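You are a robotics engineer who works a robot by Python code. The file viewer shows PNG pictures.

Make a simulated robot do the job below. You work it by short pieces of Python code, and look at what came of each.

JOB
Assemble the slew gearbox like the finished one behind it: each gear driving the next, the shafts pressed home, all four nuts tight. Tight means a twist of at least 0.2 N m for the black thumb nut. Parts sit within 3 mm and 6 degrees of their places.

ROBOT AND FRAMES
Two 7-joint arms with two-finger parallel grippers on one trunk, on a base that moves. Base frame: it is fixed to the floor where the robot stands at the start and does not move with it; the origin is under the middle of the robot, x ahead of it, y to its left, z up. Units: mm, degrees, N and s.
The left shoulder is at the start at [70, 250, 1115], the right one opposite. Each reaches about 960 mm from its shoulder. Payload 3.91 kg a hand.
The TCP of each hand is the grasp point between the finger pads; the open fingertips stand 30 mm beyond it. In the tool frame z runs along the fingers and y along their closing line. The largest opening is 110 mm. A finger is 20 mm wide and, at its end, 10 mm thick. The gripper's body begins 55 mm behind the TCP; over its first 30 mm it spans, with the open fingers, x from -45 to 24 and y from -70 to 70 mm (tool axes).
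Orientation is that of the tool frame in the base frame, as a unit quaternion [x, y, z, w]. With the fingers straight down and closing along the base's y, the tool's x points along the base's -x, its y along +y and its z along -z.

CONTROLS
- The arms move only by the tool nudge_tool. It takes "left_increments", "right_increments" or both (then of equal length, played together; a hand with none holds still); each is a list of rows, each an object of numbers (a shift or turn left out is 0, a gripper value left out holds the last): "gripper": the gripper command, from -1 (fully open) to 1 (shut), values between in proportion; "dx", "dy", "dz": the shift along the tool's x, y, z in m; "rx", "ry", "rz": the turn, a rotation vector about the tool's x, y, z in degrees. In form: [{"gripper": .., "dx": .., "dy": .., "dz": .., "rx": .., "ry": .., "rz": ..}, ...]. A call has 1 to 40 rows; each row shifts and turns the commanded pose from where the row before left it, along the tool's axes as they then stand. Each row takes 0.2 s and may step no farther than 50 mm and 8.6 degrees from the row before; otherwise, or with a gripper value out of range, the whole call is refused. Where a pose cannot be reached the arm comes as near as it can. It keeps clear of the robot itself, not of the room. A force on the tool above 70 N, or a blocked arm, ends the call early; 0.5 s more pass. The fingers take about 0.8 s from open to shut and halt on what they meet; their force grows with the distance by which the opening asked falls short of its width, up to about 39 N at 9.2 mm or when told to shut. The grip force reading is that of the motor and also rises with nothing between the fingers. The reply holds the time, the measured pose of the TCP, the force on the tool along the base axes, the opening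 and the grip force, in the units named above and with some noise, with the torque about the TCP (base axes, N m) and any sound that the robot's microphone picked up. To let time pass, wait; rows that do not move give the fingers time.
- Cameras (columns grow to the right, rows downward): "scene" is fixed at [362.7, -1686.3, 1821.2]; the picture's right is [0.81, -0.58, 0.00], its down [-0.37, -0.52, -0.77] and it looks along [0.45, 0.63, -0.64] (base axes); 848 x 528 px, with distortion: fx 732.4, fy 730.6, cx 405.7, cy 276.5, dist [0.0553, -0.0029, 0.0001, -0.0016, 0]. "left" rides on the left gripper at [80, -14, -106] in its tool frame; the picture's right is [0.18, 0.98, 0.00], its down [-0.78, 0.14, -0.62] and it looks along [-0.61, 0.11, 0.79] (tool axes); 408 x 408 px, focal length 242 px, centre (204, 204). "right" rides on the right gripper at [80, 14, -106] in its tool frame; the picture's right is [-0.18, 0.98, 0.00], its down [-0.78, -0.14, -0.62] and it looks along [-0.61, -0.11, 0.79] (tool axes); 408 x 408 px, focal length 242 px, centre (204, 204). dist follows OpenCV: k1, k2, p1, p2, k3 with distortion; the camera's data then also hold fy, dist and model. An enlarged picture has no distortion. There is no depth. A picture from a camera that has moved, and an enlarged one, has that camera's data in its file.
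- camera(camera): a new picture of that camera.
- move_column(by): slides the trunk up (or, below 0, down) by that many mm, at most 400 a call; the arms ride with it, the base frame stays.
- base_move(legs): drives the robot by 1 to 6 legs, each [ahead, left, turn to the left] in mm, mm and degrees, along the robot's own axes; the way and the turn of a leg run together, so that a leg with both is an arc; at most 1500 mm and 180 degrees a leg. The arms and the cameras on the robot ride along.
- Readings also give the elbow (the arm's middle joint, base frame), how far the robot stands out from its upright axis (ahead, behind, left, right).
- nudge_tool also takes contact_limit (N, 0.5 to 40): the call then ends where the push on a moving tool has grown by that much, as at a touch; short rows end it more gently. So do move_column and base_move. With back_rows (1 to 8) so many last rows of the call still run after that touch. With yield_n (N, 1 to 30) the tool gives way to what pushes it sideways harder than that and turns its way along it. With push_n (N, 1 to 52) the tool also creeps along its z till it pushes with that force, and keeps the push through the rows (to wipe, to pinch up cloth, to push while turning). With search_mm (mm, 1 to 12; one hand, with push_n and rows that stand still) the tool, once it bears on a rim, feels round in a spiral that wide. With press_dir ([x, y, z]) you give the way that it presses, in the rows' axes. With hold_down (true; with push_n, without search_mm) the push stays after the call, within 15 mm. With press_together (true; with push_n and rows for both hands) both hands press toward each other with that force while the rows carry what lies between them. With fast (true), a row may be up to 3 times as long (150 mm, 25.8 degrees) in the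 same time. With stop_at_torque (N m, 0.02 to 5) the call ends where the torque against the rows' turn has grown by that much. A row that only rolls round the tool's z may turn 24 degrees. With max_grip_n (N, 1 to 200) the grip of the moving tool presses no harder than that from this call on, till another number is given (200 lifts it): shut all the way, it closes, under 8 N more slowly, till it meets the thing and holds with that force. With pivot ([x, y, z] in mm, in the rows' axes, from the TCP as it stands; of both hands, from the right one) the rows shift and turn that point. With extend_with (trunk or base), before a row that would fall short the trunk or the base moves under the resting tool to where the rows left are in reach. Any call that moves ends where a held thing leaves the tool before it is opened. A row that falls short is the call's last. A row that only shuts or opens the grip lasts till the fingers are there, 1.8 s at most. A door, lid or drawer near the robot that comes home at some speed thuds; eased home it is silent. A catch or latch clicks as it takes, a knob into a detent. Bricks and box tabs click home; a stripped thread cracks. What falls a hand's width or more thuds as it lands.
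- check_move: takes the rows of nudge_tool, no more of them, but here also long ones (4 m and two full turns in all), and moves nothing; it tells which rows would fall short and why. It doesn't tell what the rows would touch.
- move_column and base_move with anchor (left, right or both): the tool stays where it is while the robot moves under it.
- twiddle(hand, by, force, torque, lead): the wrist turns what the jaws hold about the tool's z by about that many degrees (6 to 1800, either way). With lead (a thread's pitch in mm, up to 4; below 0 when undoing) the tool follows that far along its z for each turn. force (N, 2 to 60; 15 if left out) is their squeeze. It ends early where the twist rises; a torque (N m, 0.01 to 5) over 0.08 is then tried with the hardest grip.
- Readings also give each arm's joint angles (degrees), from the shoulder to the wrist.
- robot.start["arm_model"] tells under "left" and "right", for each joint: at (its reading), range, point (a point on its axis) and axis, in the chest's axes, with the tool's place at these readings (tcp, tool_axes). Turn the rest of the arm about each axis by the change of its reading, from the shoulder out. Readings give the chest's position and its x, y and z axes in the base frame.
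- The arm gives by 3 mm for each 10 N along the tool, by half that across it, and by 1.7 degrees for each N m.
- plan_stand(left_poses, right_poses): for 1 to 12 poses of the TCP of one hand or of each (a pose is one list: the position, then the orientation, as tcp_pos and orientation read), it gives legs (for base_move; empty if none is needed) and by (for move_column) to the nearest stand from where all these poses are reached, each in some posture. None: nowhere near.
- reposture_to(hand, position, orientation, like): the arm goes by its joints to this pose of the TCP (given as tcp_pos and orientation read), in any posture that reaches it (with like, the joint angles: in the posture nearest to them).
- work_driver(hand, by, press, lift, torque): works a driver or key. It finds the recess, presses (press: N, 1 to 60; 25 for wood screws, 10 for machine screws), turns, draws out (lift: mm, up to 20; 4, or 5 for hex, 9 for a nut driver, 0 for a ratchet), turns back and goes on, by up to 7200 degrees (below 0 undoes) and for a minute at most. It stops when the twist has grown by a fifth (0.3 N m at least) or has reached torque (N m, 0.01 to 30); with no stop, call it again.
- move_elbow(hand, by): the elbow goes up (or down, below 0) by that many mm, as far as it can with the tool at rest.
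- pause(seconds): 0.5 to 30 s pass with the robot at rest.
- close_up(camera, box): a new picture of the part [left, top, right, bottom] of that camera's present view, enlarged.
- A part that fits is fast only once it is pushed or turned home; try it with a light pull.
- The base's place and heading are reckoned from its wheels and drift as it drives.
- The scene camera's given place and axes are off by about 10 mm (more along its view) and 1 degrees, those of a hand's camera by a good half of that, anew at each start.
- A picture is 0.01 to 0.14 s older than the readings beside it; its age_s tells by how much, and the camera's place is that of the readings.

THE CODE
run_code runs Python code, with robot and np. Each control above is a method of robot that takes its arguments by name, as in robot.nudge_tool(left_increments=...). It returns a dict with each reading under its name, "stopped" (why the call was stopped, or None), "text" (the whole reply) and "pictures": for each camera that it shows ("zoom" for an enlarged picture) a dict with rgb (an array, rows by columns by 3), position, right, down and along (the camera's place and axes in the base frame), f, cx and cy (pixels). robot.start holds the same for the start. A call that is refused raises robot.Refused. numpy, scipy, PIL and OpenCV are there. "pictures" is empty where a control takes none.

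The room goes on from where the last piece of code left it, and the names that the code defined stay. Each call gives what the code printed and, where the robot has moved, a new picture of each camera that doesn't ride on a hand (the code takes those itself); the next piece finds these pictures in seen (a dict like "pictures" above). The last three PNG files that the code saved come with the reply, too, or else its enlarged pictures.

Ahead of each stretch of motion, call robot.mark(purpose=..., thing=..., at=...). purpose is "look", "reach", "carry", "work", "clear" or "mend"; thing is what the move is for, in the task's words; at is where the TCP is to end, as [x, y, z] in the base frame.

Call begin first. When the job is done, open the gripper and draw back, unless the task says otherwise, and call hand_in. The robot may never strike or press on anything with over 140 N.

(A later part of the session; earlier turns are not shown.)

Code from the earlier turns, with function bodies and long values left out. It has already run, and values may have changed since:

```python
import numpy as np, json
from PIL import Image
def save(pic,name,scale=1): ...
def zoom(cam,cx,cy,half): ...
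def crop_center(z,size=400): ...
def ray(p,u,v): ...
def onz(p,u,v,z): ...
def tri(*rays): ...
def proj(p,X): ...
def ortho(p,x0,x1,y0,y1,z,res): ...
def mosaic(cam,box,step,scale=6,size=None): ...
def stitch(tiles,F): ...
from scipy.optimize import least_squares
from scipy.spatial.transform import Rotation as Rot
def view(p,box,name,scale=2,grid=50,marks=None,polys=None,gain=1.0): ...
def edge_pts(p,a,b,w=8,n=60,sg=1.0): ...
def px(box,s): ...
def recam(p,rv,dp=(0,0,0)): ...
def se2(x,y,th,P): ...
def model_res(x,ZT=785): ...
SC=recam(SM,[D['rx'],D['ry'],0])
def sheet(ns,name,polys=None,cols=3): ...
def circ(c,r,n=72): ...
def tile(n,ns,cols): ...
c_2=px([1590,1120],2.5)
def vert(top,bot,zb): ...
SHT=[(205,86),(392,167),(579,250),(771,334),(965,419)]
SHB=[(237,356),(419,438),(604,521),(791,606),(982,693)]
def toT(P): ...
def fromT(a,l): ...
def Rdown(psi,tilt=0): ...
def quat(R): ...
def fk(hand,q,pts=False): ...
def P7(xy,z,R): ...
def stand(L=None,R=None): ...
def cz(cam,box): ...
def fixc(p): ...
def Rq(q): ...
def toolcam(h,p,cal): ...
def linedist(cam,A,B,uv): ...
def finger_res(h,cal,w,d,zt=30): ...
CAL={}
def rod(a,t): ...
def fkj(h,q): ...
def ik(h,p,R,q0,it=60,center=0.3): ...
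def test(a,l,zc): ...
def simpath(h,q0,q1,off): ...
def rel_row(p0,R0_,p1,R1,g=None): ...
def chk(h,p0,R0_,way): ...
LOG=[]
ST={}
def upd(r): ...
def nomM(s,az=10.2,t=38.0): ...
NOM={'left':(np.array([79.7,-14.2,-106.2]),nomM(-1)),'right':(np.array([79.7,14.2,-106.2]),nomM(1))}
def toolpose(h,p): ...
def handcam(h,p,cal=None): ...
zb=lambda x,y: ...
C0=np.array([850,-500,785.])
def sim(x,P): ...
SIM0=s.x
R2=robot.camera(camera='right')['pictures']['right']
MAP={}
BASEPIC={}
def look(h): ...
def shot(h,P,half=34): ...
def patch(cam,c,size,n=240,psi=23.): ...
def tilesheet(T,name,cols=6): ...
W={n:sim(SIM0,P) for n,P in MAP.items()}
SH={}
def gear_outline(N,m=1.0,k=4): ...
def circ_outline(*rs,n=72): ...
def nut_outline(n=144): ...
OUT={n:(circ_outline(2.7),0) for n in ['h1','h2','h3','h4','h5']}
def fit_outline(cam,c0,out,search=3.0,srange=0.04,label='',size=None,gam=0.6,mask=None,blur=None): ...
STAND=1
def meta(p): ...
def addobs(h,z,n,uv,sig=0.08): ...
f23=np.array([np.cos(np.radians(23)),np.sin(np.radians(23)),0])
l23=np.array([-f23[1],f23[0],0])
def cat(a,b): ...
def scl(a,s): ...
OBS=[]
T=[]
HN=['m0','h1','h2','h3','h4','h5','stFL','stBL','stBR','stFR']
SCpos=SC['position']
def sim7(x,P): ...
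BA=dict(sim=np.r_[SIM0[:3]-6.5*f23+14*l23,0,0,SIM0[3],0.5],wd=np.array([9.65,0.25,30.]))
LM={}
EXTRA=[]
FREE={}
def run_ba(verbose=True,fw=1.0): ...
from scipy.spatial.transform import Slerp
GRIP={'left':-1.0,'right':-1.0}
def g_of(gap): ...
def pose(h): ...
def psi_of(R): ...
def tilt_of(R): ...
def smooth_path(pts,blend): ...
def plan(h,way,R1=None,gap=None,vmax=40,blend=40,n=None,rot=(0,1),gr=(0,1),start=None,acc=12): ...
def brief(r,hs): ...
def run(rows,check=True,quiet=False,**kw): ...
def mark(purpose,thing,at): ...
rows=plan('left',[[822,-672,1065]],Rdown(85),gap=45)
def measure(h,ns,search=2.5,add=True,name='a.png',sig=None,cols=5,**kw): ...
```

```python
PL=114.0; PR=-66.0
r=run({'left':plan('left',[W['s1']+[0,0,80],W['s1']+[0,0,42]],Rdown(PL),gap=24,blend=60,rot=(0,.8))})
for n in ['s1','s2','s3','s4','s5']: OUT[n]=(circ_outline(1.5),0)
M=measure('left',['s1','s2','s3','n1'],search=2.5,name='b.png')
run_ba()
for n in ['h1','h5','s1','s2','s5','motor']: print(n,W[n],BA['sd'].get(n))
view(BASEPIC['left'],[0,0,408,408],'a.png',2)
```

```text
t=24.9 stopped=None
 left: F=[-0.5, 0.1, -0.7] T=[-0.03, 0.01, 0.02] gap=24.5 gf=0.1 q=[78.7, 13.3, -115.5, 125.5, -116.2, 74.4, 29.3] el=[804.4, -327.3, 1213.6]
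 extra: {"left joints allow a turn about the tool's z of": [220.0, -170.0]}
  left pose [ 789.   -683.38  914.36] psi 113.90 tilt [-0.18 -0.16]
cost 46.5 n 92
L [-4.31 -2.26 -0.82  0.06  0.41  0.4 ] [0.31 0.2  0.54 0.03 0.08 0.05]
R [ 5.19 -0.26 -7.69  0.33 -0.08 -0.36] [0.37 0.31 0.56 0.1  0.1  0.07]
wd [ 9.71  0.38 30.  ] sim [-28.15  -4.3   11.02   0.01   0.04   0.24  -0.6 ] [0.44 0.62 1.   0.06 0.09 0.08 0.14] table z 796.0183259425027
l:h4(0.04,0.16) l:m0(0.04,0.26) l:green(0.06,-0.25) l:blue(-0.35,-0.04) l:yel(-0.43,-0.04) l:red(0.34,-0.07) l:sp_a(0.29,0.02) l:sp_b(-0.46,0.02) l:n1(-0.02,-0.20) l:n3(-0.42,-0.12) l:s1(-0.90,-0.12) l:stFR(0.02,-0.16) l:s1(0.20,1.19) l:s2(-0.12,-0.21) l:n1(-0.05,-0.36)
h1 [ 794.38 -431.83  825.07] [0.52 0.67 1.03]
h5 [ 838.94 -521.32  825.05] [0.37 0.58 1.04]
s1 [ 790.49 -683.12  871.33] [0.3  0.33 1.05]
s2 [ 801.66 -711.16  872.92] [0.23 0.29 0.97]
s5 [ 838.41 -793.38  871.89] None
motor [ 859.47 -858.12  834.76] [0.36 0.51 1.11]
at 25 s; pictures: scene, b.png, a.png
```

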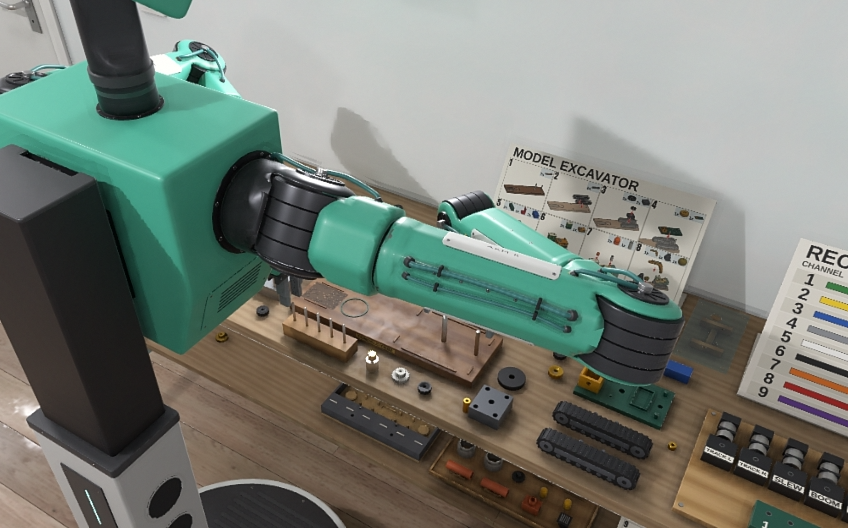

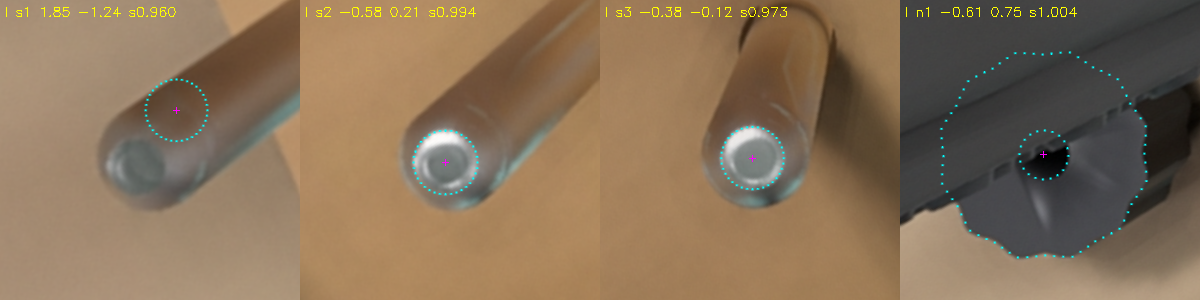

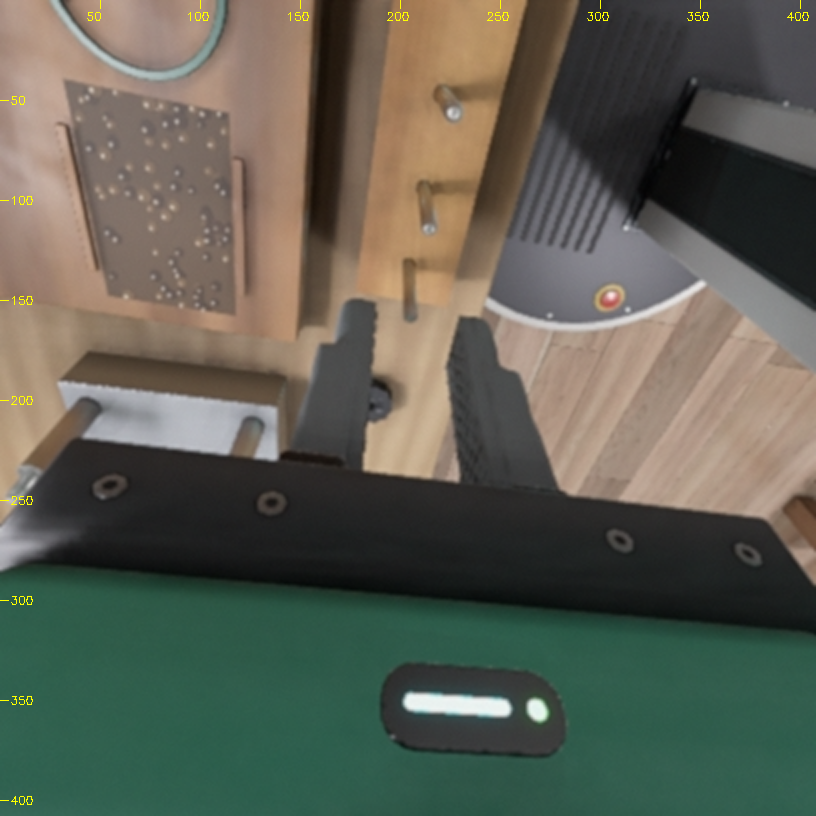

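```python
OBS[:]=OBS[:-4]+OBS[-3:-1]
z=M['s1']['z']; o=fit_outline(handcam('left',z),np.array([789.79-0.77,-683.21+0.44,872.23]),(circ_outline(1.35),0),search=0.3,srange=0.15); addobs('left',z,'s1',o['uv'],0.12)
run_ba(); print(W['s1'],W['s2'],W['s3'],W['h1'])
tgt=W['s1']+[0,0,3]
r=run({'left':plan('left',[tgt+[0,0,30],tgt],Rdown(PL),gap=14,blend=8,vmax=16,acc=6)})
p,R=pose('left'); print('shaft top in tool',R.T@(W['s1']-p))
Image.fromarray(o['vis']).save('b.png')
z=cz('left',[160,100,260,200]); view(z,[0,0,408,408],'a.png',2,polys=[proj(handcam('left',z),[W['s1'],W['s1']-[0,0,46.5]])])
```

```text
cost 29.9 n 90
L [-3.86 -2.21 -1.39  0.03  0.35  0.42] [0.32 0.2  0.55 0.03 0.08 0.05]
R [ 5.67 -0.15 -8.3   0.28 -0.08 -0.35] [0.38 0.31 0.57 0.1  0.1  0.07]
wd [ 9.77  0.64 29.99] sim [-27.96  -4.76  12.35  -0.01   0.03   0.18  -0.68] [0.44 0.63 1.02 0.06 0.09 0.08 0.15] table z 797.3523224021139
l:h5(-0.16,0.05) l:m0(0.05,0.24) l:green(0.14,-0.24) l:blue(-0.37,-0.08) l:yel(-0.48,-0.13) l:red(0.33,-0.07) l:sp_a(0.31,0.02) l:sp_b(-0.49,-0.03) l:n3(-0.42,-0.14) r:sp_c(0.04,0.17) l:s1(0.16,0.24) l:s1(-0.05,-0.26)
[ 789.8  -683.57  874.16] [ 801.87 -711.49  874.08] [ 813.89 -739.35  874.03] [ 794.75 -432.32  826.19]
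t=26.4 stopped=None
 left: F=[0.8, 0.0, -0.3] T=[-0.02, -0.01, -0.03] gap=14.3 gf=0.1 q=[75.9, 12.3, -118.6, 122.0, -119.8, 72.5, 28.9] el=[802.2, -336.0, 1192.3]
 extra: {"left joints allow a turn about the tool's z of": [220.0, -180.0]}
  left pose [ 790.24 -682.42  876.93] psi 113.87 tilt [-0.07  0.4 ]
shaft top in tool [0.89 0.88 2.76]
at 26 s; pictures: scene, b.png, a.png
```

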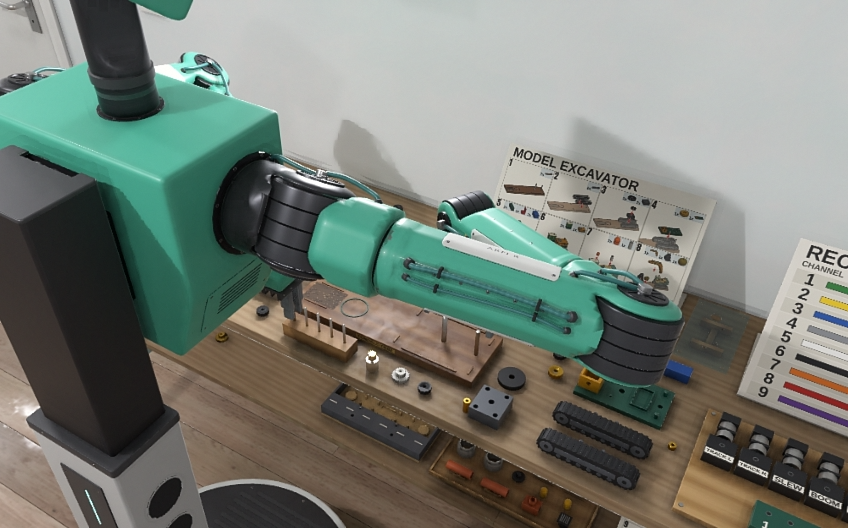

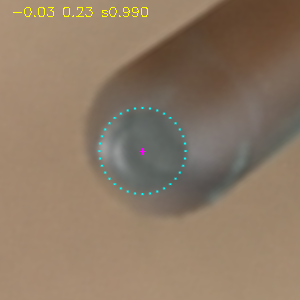

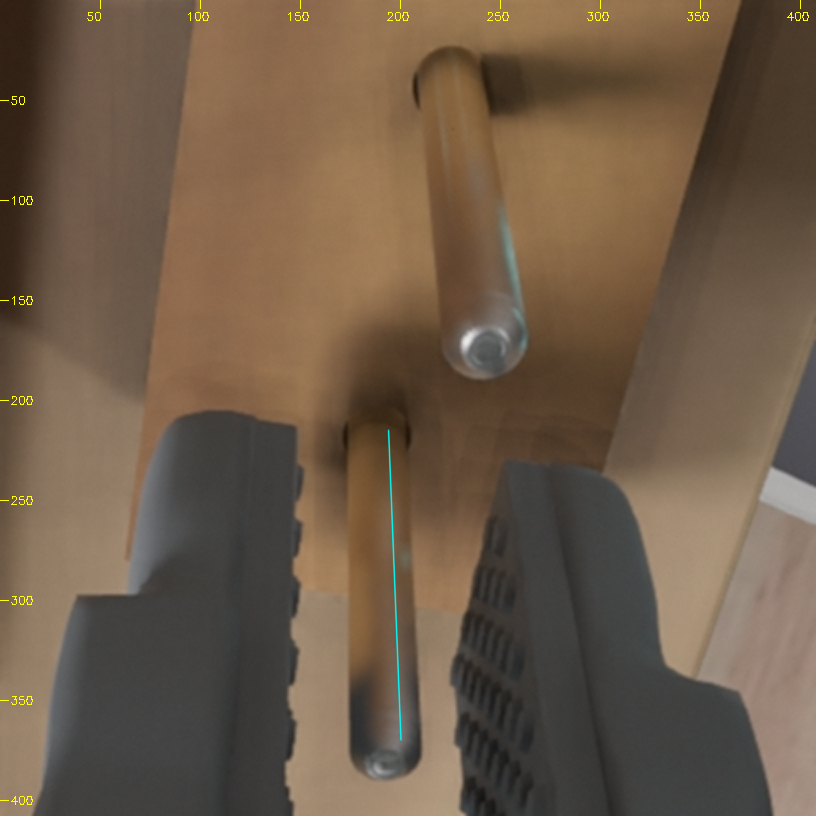

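```python
tc=toolcam('left',z,CAL['left']); o_,d_=ray(tc,192,382)
for zz in (1.5,2.8,4): print(o_+d_*(zz-o_[2])/d_[2])
o_,d_=ray(tc,188.5,218); print('rack hole',o_+d_*(49.3-o_[2])/d_[2])
for L_ in LOG[-4:]:
    R=Rq(L_['left_orientation']); Cx=np.array(L_['chest axes']).T; pf,Rf=fk('left',L_['left_joint angles'])
    print(L_['t'],L_['left_tcp_pos'],round(psi_of(R),2),tilt_of(R),'| fk',Cx@pf+L_['chest position'],round(psi_of(Cx@Rf),2),tilt_of(Cx@Rf),'| right',L_['right_tcp_pos'],L_['chest position'])
print(pose('left')[0],pose('right')[0],toolpose('right',R2)[0],tilt_of(pose('right')[1]),tilt_of(toolpose('right',R2)[1]))
z2=shot('right',W['white']); o=fit_outline(handcam('right',z2),W['white'],OUT['white']); print(o['c']-W['white'],o['uv']-[z2['cx'],z2['cy']],[q['uv']-[q['p']['cx'],q['p']['cy']] for q in OBS if q['n']=='white'])
```

```text
[-0.44 -0.01  1.5 ]
[-1.35  0.19  2.8 ]
[-2.19  0.37  4.  ]
rack hole [ 0.38  0.18 49.3 ]
18.7 [921.3, -701.4, 1325.7] 23.18 [-0.09 -0.14] | fk [ 916.86 -701.82 1327.7 ] 22.91 [ 0.14 -0.03] | right [960.8, -980.2, 990.9] [514.6, -804.9, 1296.2]
22.8 [823.3, -673.0, 1065.9] 84.81 [-0.08  0.08] | fk [ 818.07 -672.46 1067.71] 84.91 [0.2  0.02] | right [961.4, -981.9, 990.0] [513.6, -804.6, 1299.6]
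24.9 [789.5, -683.3, 916.3] 113.92 [-0.12 -0.19] | fk [ 785.66 -682.97  915.9 ] 113.96 [ 0.12 -0.17] | right [961.4, -982.0, 989.9] [513.2, -804.1, 1297.9]
26.4 [790.3, -683.7, 876.9] 113.83 [-0.1   0.48] | fk [ 787.42 -684.    878.14] 113.86 [0.14 0.33] | right [961.4, -981.8, 990.0] [514.2, -804.5, 1295.8]
[ 790.24 -682.42  876.93] [ 959.64 -982.77  989.42] [ 959.77 -982.88  989.69] [-0.21  0.  ] [-0.08 -0.03]
[-0.99  0.7   0.  ] [ 522.33 -870.84] [array([ 518.1, -867.9])]
at 26 s; pictures: 149_zoom.png
```

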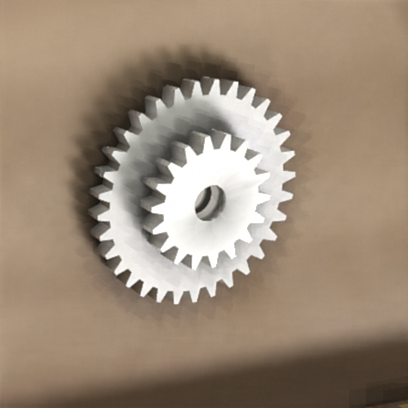

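```python
for i,(t,b) in enumerate(zip(SHT,SHB)):
    MAP[f's{i+1}']=onz(SC,*c_2(*t),785+78.2); MAP[f'r{i+1}']=onz(SC,*c_2(*b),785+29.85); OUT[f'r{i+1}']=(circ_outline(2.95),0)
VIEWS={}
def vkey(h,p): return (h,)+tuple(np.round(p['position'],1))+tuple(np.round(p['along'],4))
def regview(h,p,L_=None):
    k=vkey(h,p)
    if k not in VIEWS:
        L_=L_ or ST; t,R=toolpose(h,p); t2=np.array(L_[h+'_tcp_pos']); R2_=Rq(L_[h+'_orientation'])
        rv=Rot.from_matrix(R2_@R.T).as_rotvec()
        if np.linalg.norm(t2-t)<3 and np.linalg.norm(rv)<0.02: t=(t+t2)/2; R=Rot.from_rotvec(rv*0.4).as_matrix()@R
        VIEWS[k]=dict(t0=t,R0=R,d=np.zeros(6),time=L_['t'])
    return VIEWS[k]
def vpose(V,d=None):
    d=V['d'] if d is None else d
    return V['t0']+d[:3],rod(d[3:]/(np.linalg.norm(d[3:])+1e-12),np.radians(np.linalg.norm(d[3:])))@V['R0']
for o in OBS:
    t,R=toolpose(o['h'],o['p']); L_=min([l for l in LOG if l['t']>18],key=lambda l:np.linalg.norm(np.array(l[o['h']+'_tcp_pos'])-t)+l['t']*1); 
    L_=[l for l in LOG if l['t']>18 and np.linalg.norm(np.array(l[o['h']+'_tcp_pos'])-t)<4][0]; regview(o['h'],o['p'],L_)
def handcam(h,p,cal=None):
    cal=CAL[h] if cal is None else cal
    t,R=vpose(regview(h,p)); c=toolcam(h,p,cal)
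    for k in('right','down','along'): c[k]=R@c[k]
    c['position']=t+R@c['position']; return c
def pose(h): return vpose(regview(h,look(h)))
def cur(h): return vpose(regview(h,BASEPIC[h]))
def addobs(h,z,n,uv,sig=0.08):
    regview(h,z); OBS.append(dict(h=h,p=meta(z),n=n,uv=np.array(uv,float),sig=sig,stand=STAND))
from scipy.sparse import lil_matrix
def run_ba(verbose=True,fw=1.0,thr=0.2):
    ns=sorted({o['n'] for o in OBS}); idx={n:i for i,n in enumerate(ns)}
    vs=list(dict.fromkeys(vkey(o['h'],o['p']) for o in OBS)); vi={k:i for i,k in enumerate(vs)}; nl=25+3*len(ns)
    x0=np.r_[CAL['left'],CAL['right'],BA['wd'],BA['sim'],BA.get('hoff',np.zeros(3)),np.concatenate([LM.get(n,sim7(BA['sim'],MAP[n]) if n in MAP else W.get(n)) for n in ns]),np.concatenate([VIEWS[k]['d'] for k in vs])]
    oi=np.array([idx[o['n']] for o in OBS]); ov=np.array([vi[vkey(o['h'],o['p'])] for o in OBS]); oh=np.array([o['h']=='right' for o in OBS]).astype(int)
    oxy=np.array([(o['uv']-[o['p']['cx']-.5,o['p']['cy']-.5])/o['p']['f'] for o in OBS]); osig=np.array([o['sig'] for o in OBS])
    T0=np.array([VIEWS[k]['t0'] for k in vs]); RR0=np.array([VIEWS[k]['R0'] for k in vs])
    mi=[i for i,n in enumerate(ns) if n in MAP]; MP=np.array([MAP[ns[i]] for i in mi]); mv=MP-SCpos; mv/=np.linalg.norm(mv,axis=1)[:,None]
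    ish=np.array([ns[i] in HN for i in mi]); sp=np.array([(0.1 if ns[i][0] in 'hm' else 0.25) if ns[i] in HN else 0.35 for i in mi]); sa=np.array([(0.1 if ns[i][0] in 'hm' else 0.3) if ns[i] in HN else (2.0 if ns[i][0]=='n' else 0.8) for i in mi])
    cache={}
    def res(x,parts=False):
        cal={'left':x[:6],'right':x[6:12]}; w,d,ztip=x[12:15]; sm=x[15:22]; hoff=x[22:25]; X=x[25:nl].reshape(-1,3); dv=x[nl:].reshape(-1,6); r=[]
        key=x[:15].tobytes()
        if key not in cache:
            if len(cache)>50: cache.clear()
            cache[key]=(np.array([NOM[h][0]+cal[h][:3] for h in cal]),np.array([NOM[h][1]@Rot.from_rotvec(np.radians(cal[h][3:])).as_matrix() for h in cal]),np.concatenate([fw*finger_res(h,cal[h],w,d,ztip)/0.8 for h in cal]))
        cp,cR,fr=cache[key]; r.append(fr)
        r.append([(d-0.35)/0.2,(w-9.7)/0.4,(ztip-30)/0.3,sm[3]/0.15,sm[4]/0.15,sm[6]/1.5]); r.append(hoff/0.5); r.append(dv/np.array([.4,.4,.4,.09,.09,.09]))
        Tv=T0+dv[:,:3]; Rv=Rot.from_rotvec(np.radians(dv[:,3:])).as_matrix()@RR0
        pt=np.einsum('nji,nj->ni',Rv[ov],X[oi]-Tv[ov]); pc=np.einsum('nji,nj->ni',cR[oh],pt-cp[oh])
        e=pc[:,:2]-oxy*pc[:,2:]
        if parts: return e
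        r.append(e/(osig+0.0002*pc[:,2])[:,None])
        em=X[mi]-sim7(sm,MP)-ish[:,None]*hoff; al=(em*mv).sum(1); r.append((em-mv*al[:,None])/sp[:,None]); r.append(al/sa)
        for f in EXTRA: r.append(f(dict(zip(ns,X)),cal))
        return np.concatenate([np.ravel(a) for a in r])
    s=least_squares(res,x0,loss='soft_l1',f_scale=2,x_scale='jac',max_nfev=30); x=s.x
    CAL['left'],CAL['right'],BA['wd'],BA['sim']=x[:6],x[6:12],x[12:15],x[15:22]; BA['hoff']=x[22:25]
    for n in MAP: W[n]=sim7(BA['sim'],MAP[n])+(BA['hoff'] if n in HN else 0)
    for n,X in zip(ns,x[25:nl].reshape(-1,3)): LM[n]=X; W[n]=X
    for k,d in zip(vs,x[nl:].reshape(-1,6)): VIEWS[k]['d']=d
    cov=np.linalg.pinv(s.jac.T@s.jac); sd=np.sqrt(np.diag(cov)); BA['sd']=dict(zip(ns,sd[25:nl].reshape(-1,3)))
    if verbose:
        print('cost',round(s.cost,1),'n',len(s.fun)-len(x)); print('L',CAL['left'],sd[:6]); print('R',CAL['right'],sd[6:12]); print('wd',BA['wd'],'sim',BA['sim'],'table z',round(sim7(BA['sim'],[850,-500,785])[2],2),'last view d',VIEWS[vs[-1]]['d'])
        print(' '.join(f"{o['h'][0]}{v}:{o['n']}({e[0]:.2f},{e[1]:.2f})" for o,e,v in zip(OBS,res(x,True),ov) if np.abs(e).max()>thr))
addobs('left',z,'s1',(192,382),0.15); addobs('left',z,'s2',(243,174.5),0.12); addobs('left',z,'r1',(188.5,218),0.25); addobs('left',z,'r2',(224,43),0.25)
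run_ba(); p,R=cur('left'); print(W['s1'],W['r1'],W['h1'],R.T@(W['s1']-p),R.T@(W['r1']-p),tilt_of(R))
```

```text
cost 24.0 n 107
L [-4.23 -2.   -1.04  0.11  0.31  0.46] [0.31 0.25 0.55 0.07 0.09 0.06]
R [ 5.34 -0.1  -7.81  0.29 -0.12 -0.34] [0.36 0.31 0.57 0.1  0.11 0.07]
wd [ 9.73  0.45 30.  ] sim [-26.91  -4.85  12.84  -0.04   0.04   0.08  -0.92] table z 797.84 last view d [ 0.   -0.97 -0.27  0.    0.01  0.  ]

[ 790.31 -684.1   875.7 ] [ 790.23 -684.2   827.54] [ 795.46 -433.05  826.32] [ 0.09 -0.    0.94] [ 0.52  0.19 49.1 ] [-0.09  0.44]
at 26 s; pictures: none, as the robot has not moved
```

```python
def grip(h,gap=0,**kw):
    return run({h:[dict(gripper=g_of(gap))]},check=False,**kw)
r=grip('left'); pg,Rg=cur('left'); HELD={'R':Rg.copy(),'top':R.T@(W['s1']-p)}
mark('carry','first shaft',W['h1']+[0,0,57])
tg=W['h1']+[0,0,90]
r=run({'left':plan('left',[[pg[0],pg[1],995],[tg[0],tg[1],995],tg],Rg,blend=[55,50])})
M=measure('left',['h1','h2','h3','h4','h5'],name='b.png',add=False)
view(BASEPIC['left'],[0,0,408,408],'a.png',2)
z=cz('left',[170,90,250,170]); view(z,[0,0,408,408],'c.png',2,grid=20)
```

```text
t=27.0 stopped=None
 left: F=[0.7, 0.3, 0.2] T=[0.0, 0.03, -0.01] gap=3.8 gf=39.6 q=[75.9, 12.6, -118.6, 122.4, -120.3, 72.4, 29.1] el=[799.0, -335.9, 1190.7]
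 extra: {'left_mean force': [0.0, -0.33, 0.19], 'right_mean force': [-0.06, 0.24, 0.03], "left joints allow a turn about the tool's z of": [220.0, -180.0]}
  left pose [ 790.49 -683.35  877.65] psi 113.89 tilt [0.25 0.06]
t=30.6 stopped=None
 left: F=[-0.3, -0.7, -0.5] T=[0.02, -0.03, 0.02] gap=3.8 gf=39.4 q=[87.0, 52.1, -121.0, 126.8, -113.4, 65.0, -8.6] el=[594.0, -166.1, 1272.7]
 extra: {"left joints allow a turn about the tool's z of": [170.0, -190.0]}
  left pose [ 794.65 -433.55  916.85] psi 113.89 tilt [0.31 0.07]
at 31 s; pictures: scene, b.png, a.png, c.png
```

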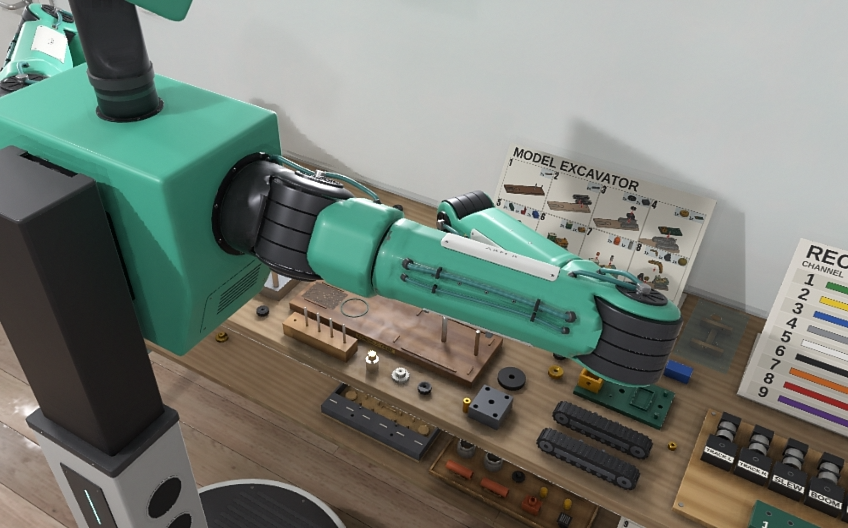

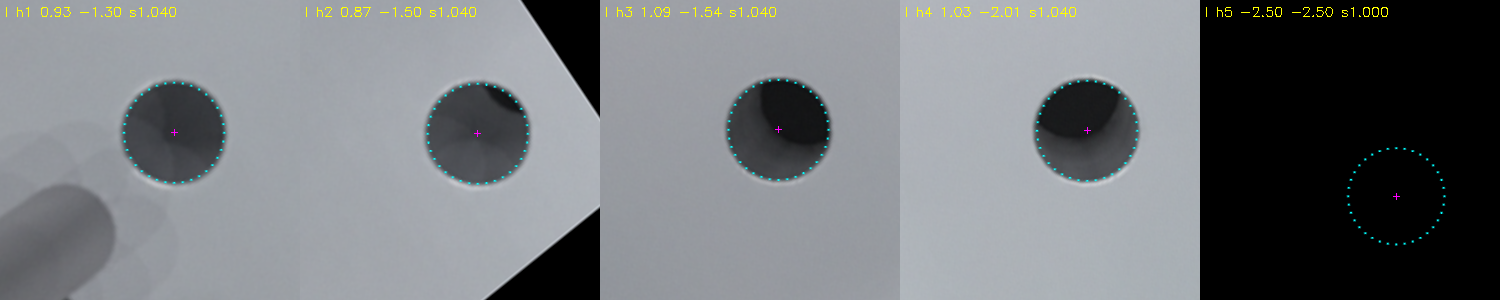

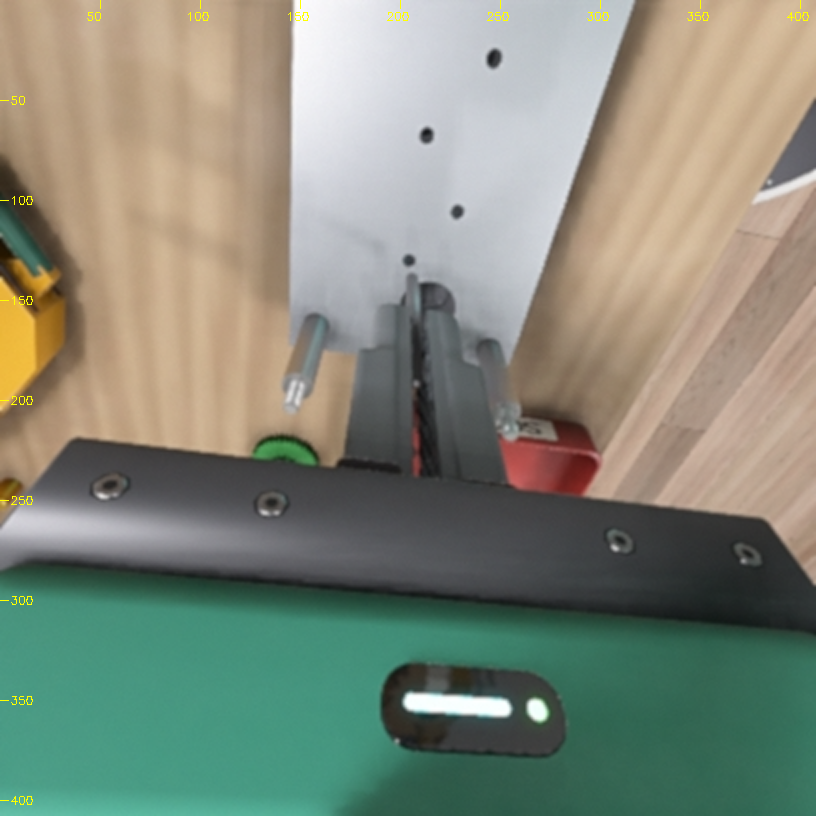

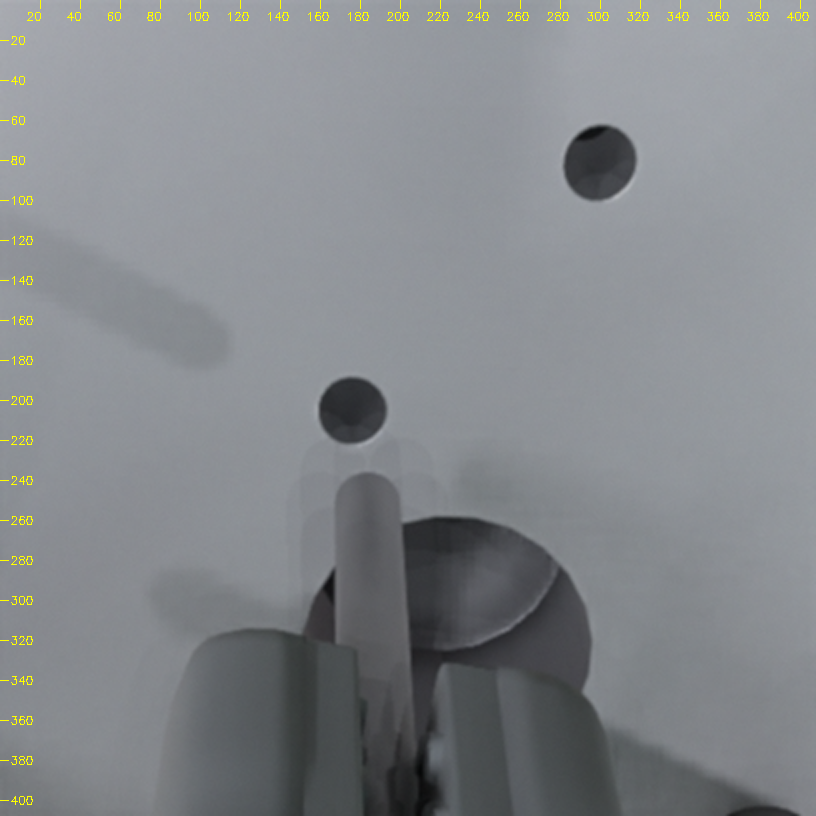

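```python
for n in ['h1','h2','h3','h4','h5']: OUT[n]=(circ_outline(2.7),0)
M=measure('left',['h1','h2','h3','h4'],name='b.png',srange=0.08,sig=0.04)
run_ba(); p,R=cur('left'); print(W['h1'],W['s1'],'hole in tool',R.T@(W['h1']-p),tilt_of(R))
tc=toolcam('left',z,CAL['left']); o_,d_=ray(tc,184,252)
for zz in (66,68,70,72,74): print(o_+d_*(zz-o_[2])/d_[2])
e1=edge_pts(z,(168,255),(168,315),w=4,n=30); e2=edge_pts(z,(200.5,255),(204,320),w=4,n=30); print(e1,e2)
```

```text
cost 29.5 n 115
L [-4.03 -1.78 -1.11  0.07  0.22  0.5 ] [0.31 0.21 0.56 0.07 0.08 0.06]
R [ 5.45 -0.05 -7.95  0.27 -0.13 -0.33] [0.37 0.32 0.58 0.1  0.1  0.07]
wd [ 9.74  0.5  30.  ] sim [-26.11  -6.11  14.68  -0.05   0.    -0.03  -1.27] table z 799.68 last view d [-0.38  0.34 -0.29  0.03  0.03 -0.02]

[ 796.47 -434.66  828.35] [ 790.85 -684.61  877.05] hole in tool [ 2.18 -0.96 88.22] [0.28 0.1 ]
[ 3.74 -0.23 66.  ]
[ 2.9  -0.05 68.  ]
[ 2.07  0.13 70.  ]
[ 1.24  0.32 72.  ]
[ 0.41  0.5  74.  ]
(array([167.1, 255. ]), array([166.98, 315.  ]), np.float64(0.1277157148892901), np.float64(0.8666666666666667)) (array([200.12, 255.02]), array([204.33, 319.98]), np.float64(0.10930864467864622), np.float64(0.9666666666666667))
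at 31 s; pictures: b.png
```

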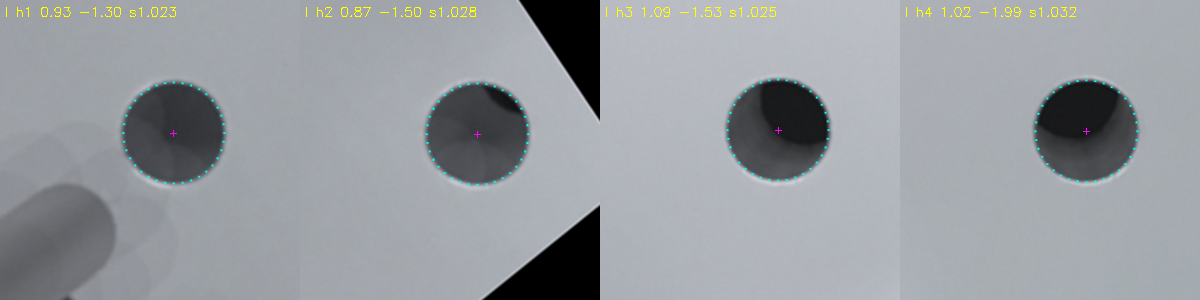

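```python
def tool_rows(d,n,rv=(0,0,0),g=None):
    d=np.array(d,float)/1000/n; rv=np.array(rv,float)/n
    rows=[dict(dx=float(d[0]),dy=float(d[1]),dz=float(d[2]),rx=float(rv[0]),ry=float(rv[1]),rz=float(rv[2])) for i in range(n)]
    if g is not None:
        for r in rows: r['gripper']=g_of(g)
    return rows
r=run({'left':tool_rows([1.5,-1.35,9.5],3)})
z=cz('left',[172,100,240,168]); 
def show_tool(h,z,pts=[],polys=[],name='a.png',gain=1.3):
    tc=toolcam(h,z,CAL[h]); return view(z,[0,0,408,408],name,2,grid=20,marks=[proj(tc,P) for P in pts],polys=[proj(tc,P) for P in polys],gain=gain)
M=measure('left',['h2','h3','h4'],name='b.png',srange=0.08,sig=0.04); run_ba(False)
p,R=cur('left'); ht=R.T@(W['h1']-p); print('hole in tool',ht)
show_tool('left',z,polys=[circ(ht,2.75),circ([0.7,0.4,73.5],2.5)])
```

```text
t=31.5 stopped=None
 left: F=[0.2, -0.1, -0.3] T=[0.0, 0.04, -0.01] gap=3.8 gf=39.0 q=[85.9, 51.3, -121.1, 125.6, -114.2, 64.3, -8.5] el=[599.8, -169.7, 1264.2]
 extra: {"left joints allow a turn about the tool's z of": [170.0, -190.0]}
  left pose [ 796.22 -434.71  906.5 ] psi 113.88 tilt [0.23 0.04]
hole in tool [-0.16  0.43 78.75]
at 32 s; pictures: scene, b.png, a.png
```

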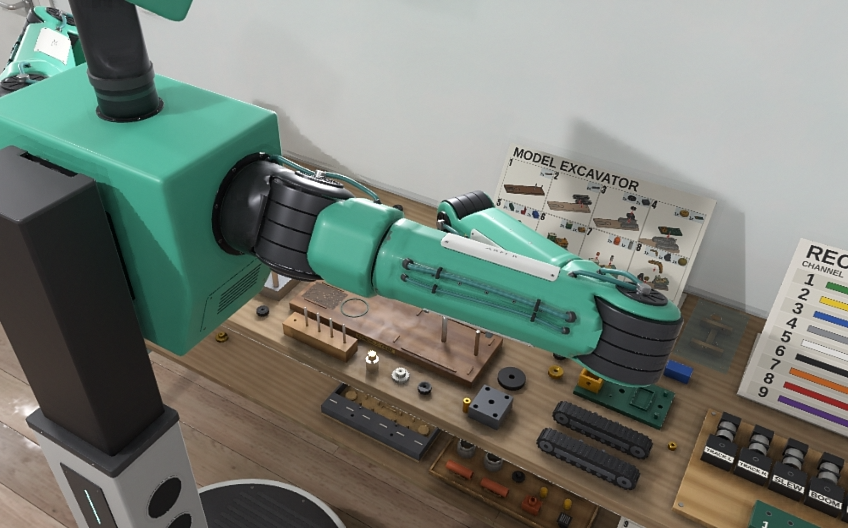

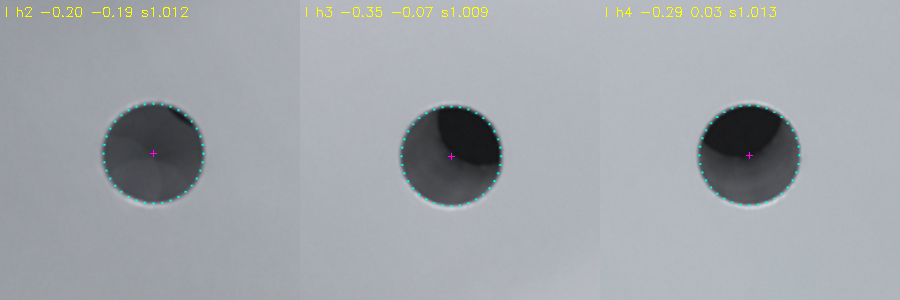

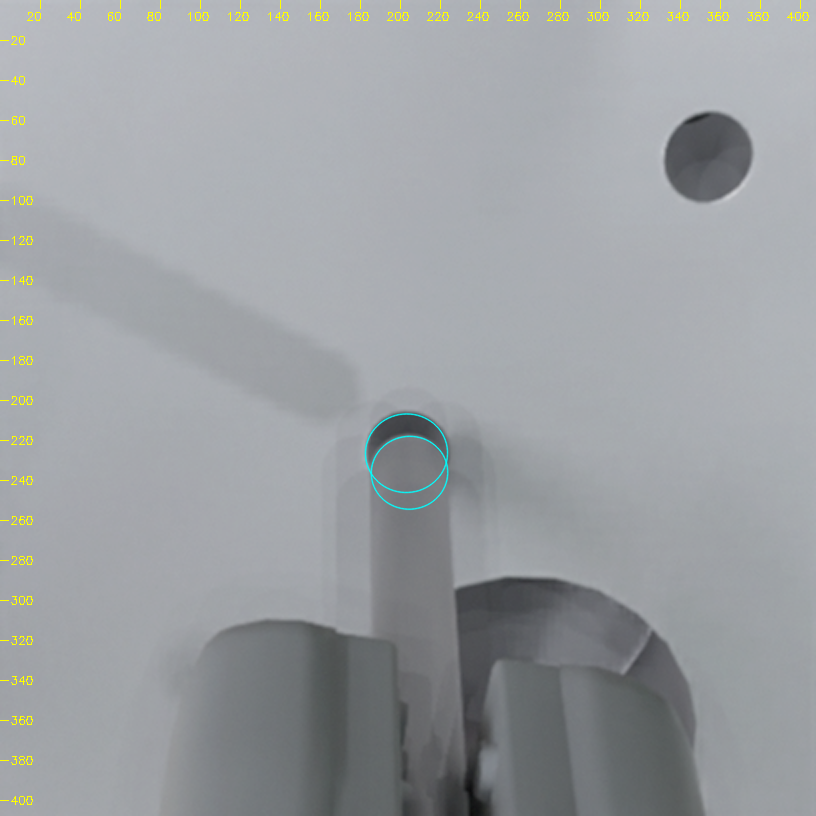

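```python
p0,R0_=cur('left')
mark('work','first shaft',W['h1']+[0,0,57])
r=run({'left':tool_rows([-0.7,0,1.5],1)+tool_rows([0,0,22],7)},check=False,contact_limit=8)
p,R=cur('left'); print('went',R0_.T@(p-p0),'TCP above plate',p[2]-W['h1'][2])
z=cz('left',[172,120,240,188]); show_tool('left',z,polys=[circ(R.T@(W['h1']-p),2.75)]);
```

```text
t=33.9 stopped=stopped in row 8 (left hand): the force on the tool changed by as much as was asked; the commanded pose now lies on the row's line, as far along as the tool got
 left: F=[-3.2, 0.4, -1.3] T=[0.01, 0.12, 0.01] gap=3.8 gf=38.8 q=[83.4, 50.5, -121.5, 123.6, -116.1, 62.9, -8.4] el=[603.5, -169.8, 1251.3]
 extra: {"left joints allow a turn about the tool's z of": [170.0, -190.0], 'heard': 'snap', 'stopped in row 8 (left hand)': "the force on the tool changed by as much as was asked; the commanded pose now lies on the row's line, as far along as the tool got"}
  left pose [ 796.63 -432.82  885.51] psi 113.91 tilt [0.01 0.02]
went [-1.62 -0.85 21.3 ] TCP above plate 57.456258469093314
at 34 s; pictures: scene, a.png
```

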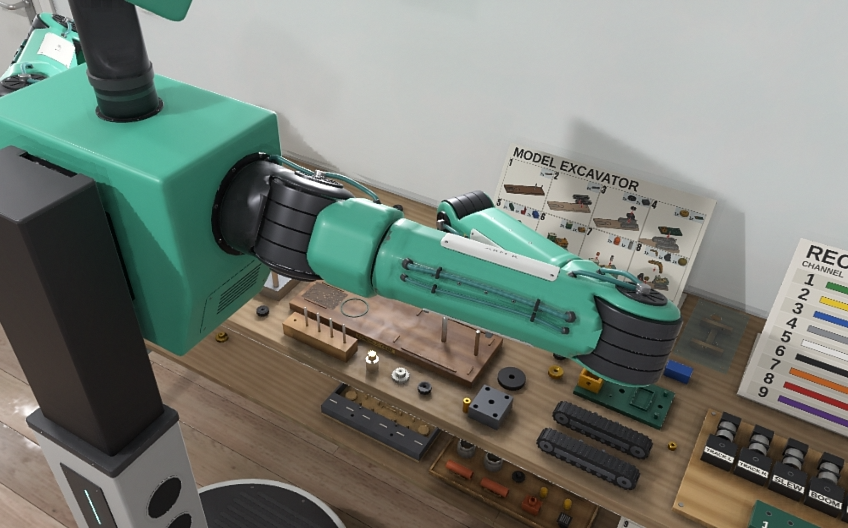

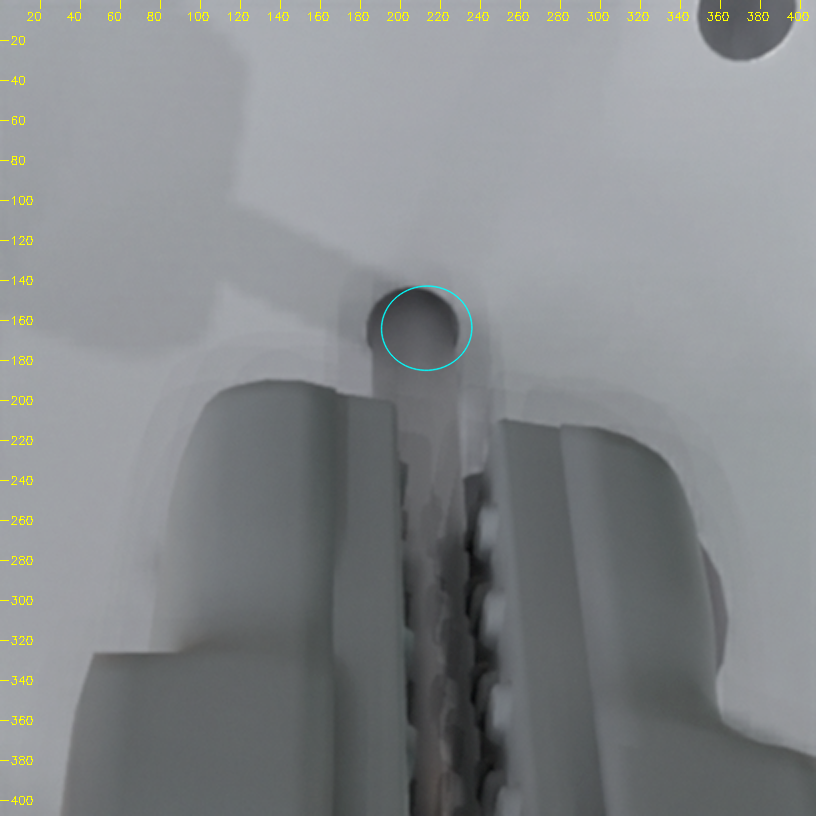

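```python
p0,R0_=cur('left')
r=run({'left':tool_rows([0,0,10],4)},check=False,contact_limit=20)
p,R=cur('left'); print('went',R0_.T@(p-p0),'TCP above plate',p[2]-W['h1'][2])
z=cz('left',[172,120,240,188]); show_tool('left',z,polys=[circ(R.T@(W['h1']-p),2.75)]);
```

```text
t=35.3 stopped=stopped in row 4 (left hand): the force on the tool changed by as much as was asked; the commanded pose now lies on the row's line, as far along as the tool got
 left: F=[-2.9, 1.0, -0.9] T=[-0.1, 0.1, 0.03] gap=3.9 gf=39.6 q=[83.0, 50.6, -121.2, 123.5, -116.4, 62.8, -8.5] el=[602.7, -170.8, 1253.8]
 extra: {"left joints allow a turn about the tool's z of": [170.0, -190.0], 'stopped in row 4 (left hand)': "the force on the tool changed by as much as was asked; the commanded pose now lies on the row's line, as far along as the tool got"}
  left pose [ 796.88 -433.76  884.58] psi 113.91 tilt [ 0.08 -0.07]
went [0.96 0.15 0.93] TCP above plate 56.52765487865145
at 35 s; pictures: scene, a.png
```

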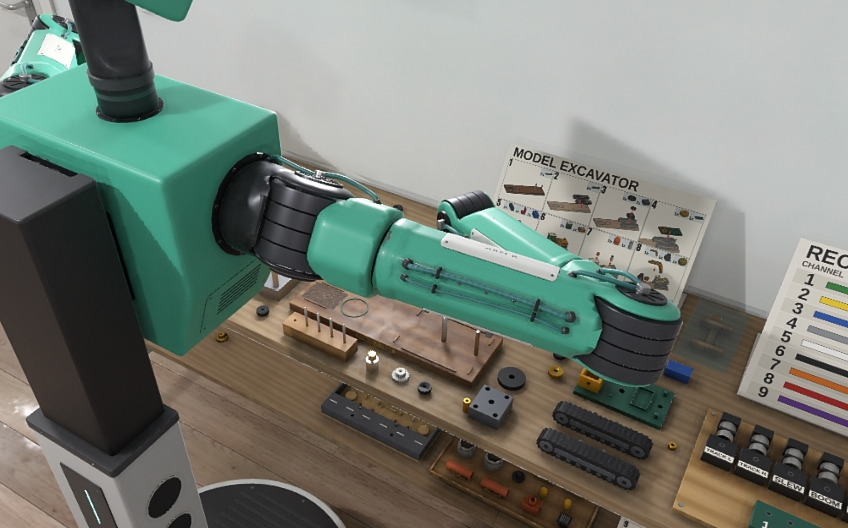

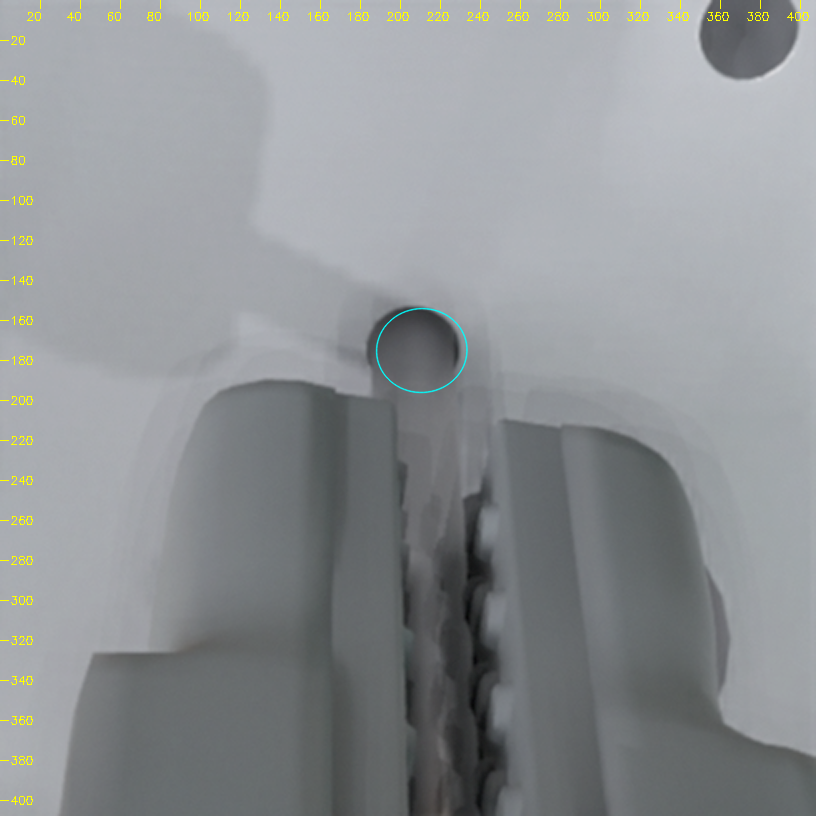

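```python
mark('clear','first shaft',W['h1']+[0,0,110])
r=grip('left',15)
M=measure('left',['h2','h3'],name='b.png',srange=0.08,sig=0.04); run_ba(False)
p,R=cur('left'); print(p,W['h1'],p[2]-W['h1'][2])
z=cz('left',[165,125,245,205]); ht=R.T@(W['h1']-p); up=R.T@[0,0,1.]
show_tool('left',z,pts=[ht+up*k for k in (52,54,56,58,60)],polys=[circ(ht,2.75)]);
```

```text
t=36.1 stopped=None
 left: F=[-0.4, -0.2, 0.4] T=[-0.03, -0.01, -0.01] gap=14.8 gf=0.0 q=[83.0, 50.5, -121.2, 123.7, -116.9, 63.1, -8.0] el=[602.7, -170.8, 1253.8]
 extra: {'left_mean force': [-0.72, -0.16, -0.1], 'right_mean force': [0.28, -0.25, 0.06], "left joints allow a turn about the tool's z of": [170.0, -190.0]}
  left pose [ 795.66 -433.95  884.85] psi 113.86 tilt [0.3  0.21]
[ 796.35 -433.98  884.8 ] [ 795.98 -434.6   828.04] 56.75761584803979
at 36 s; pictures: scene, b.png, a.png
```

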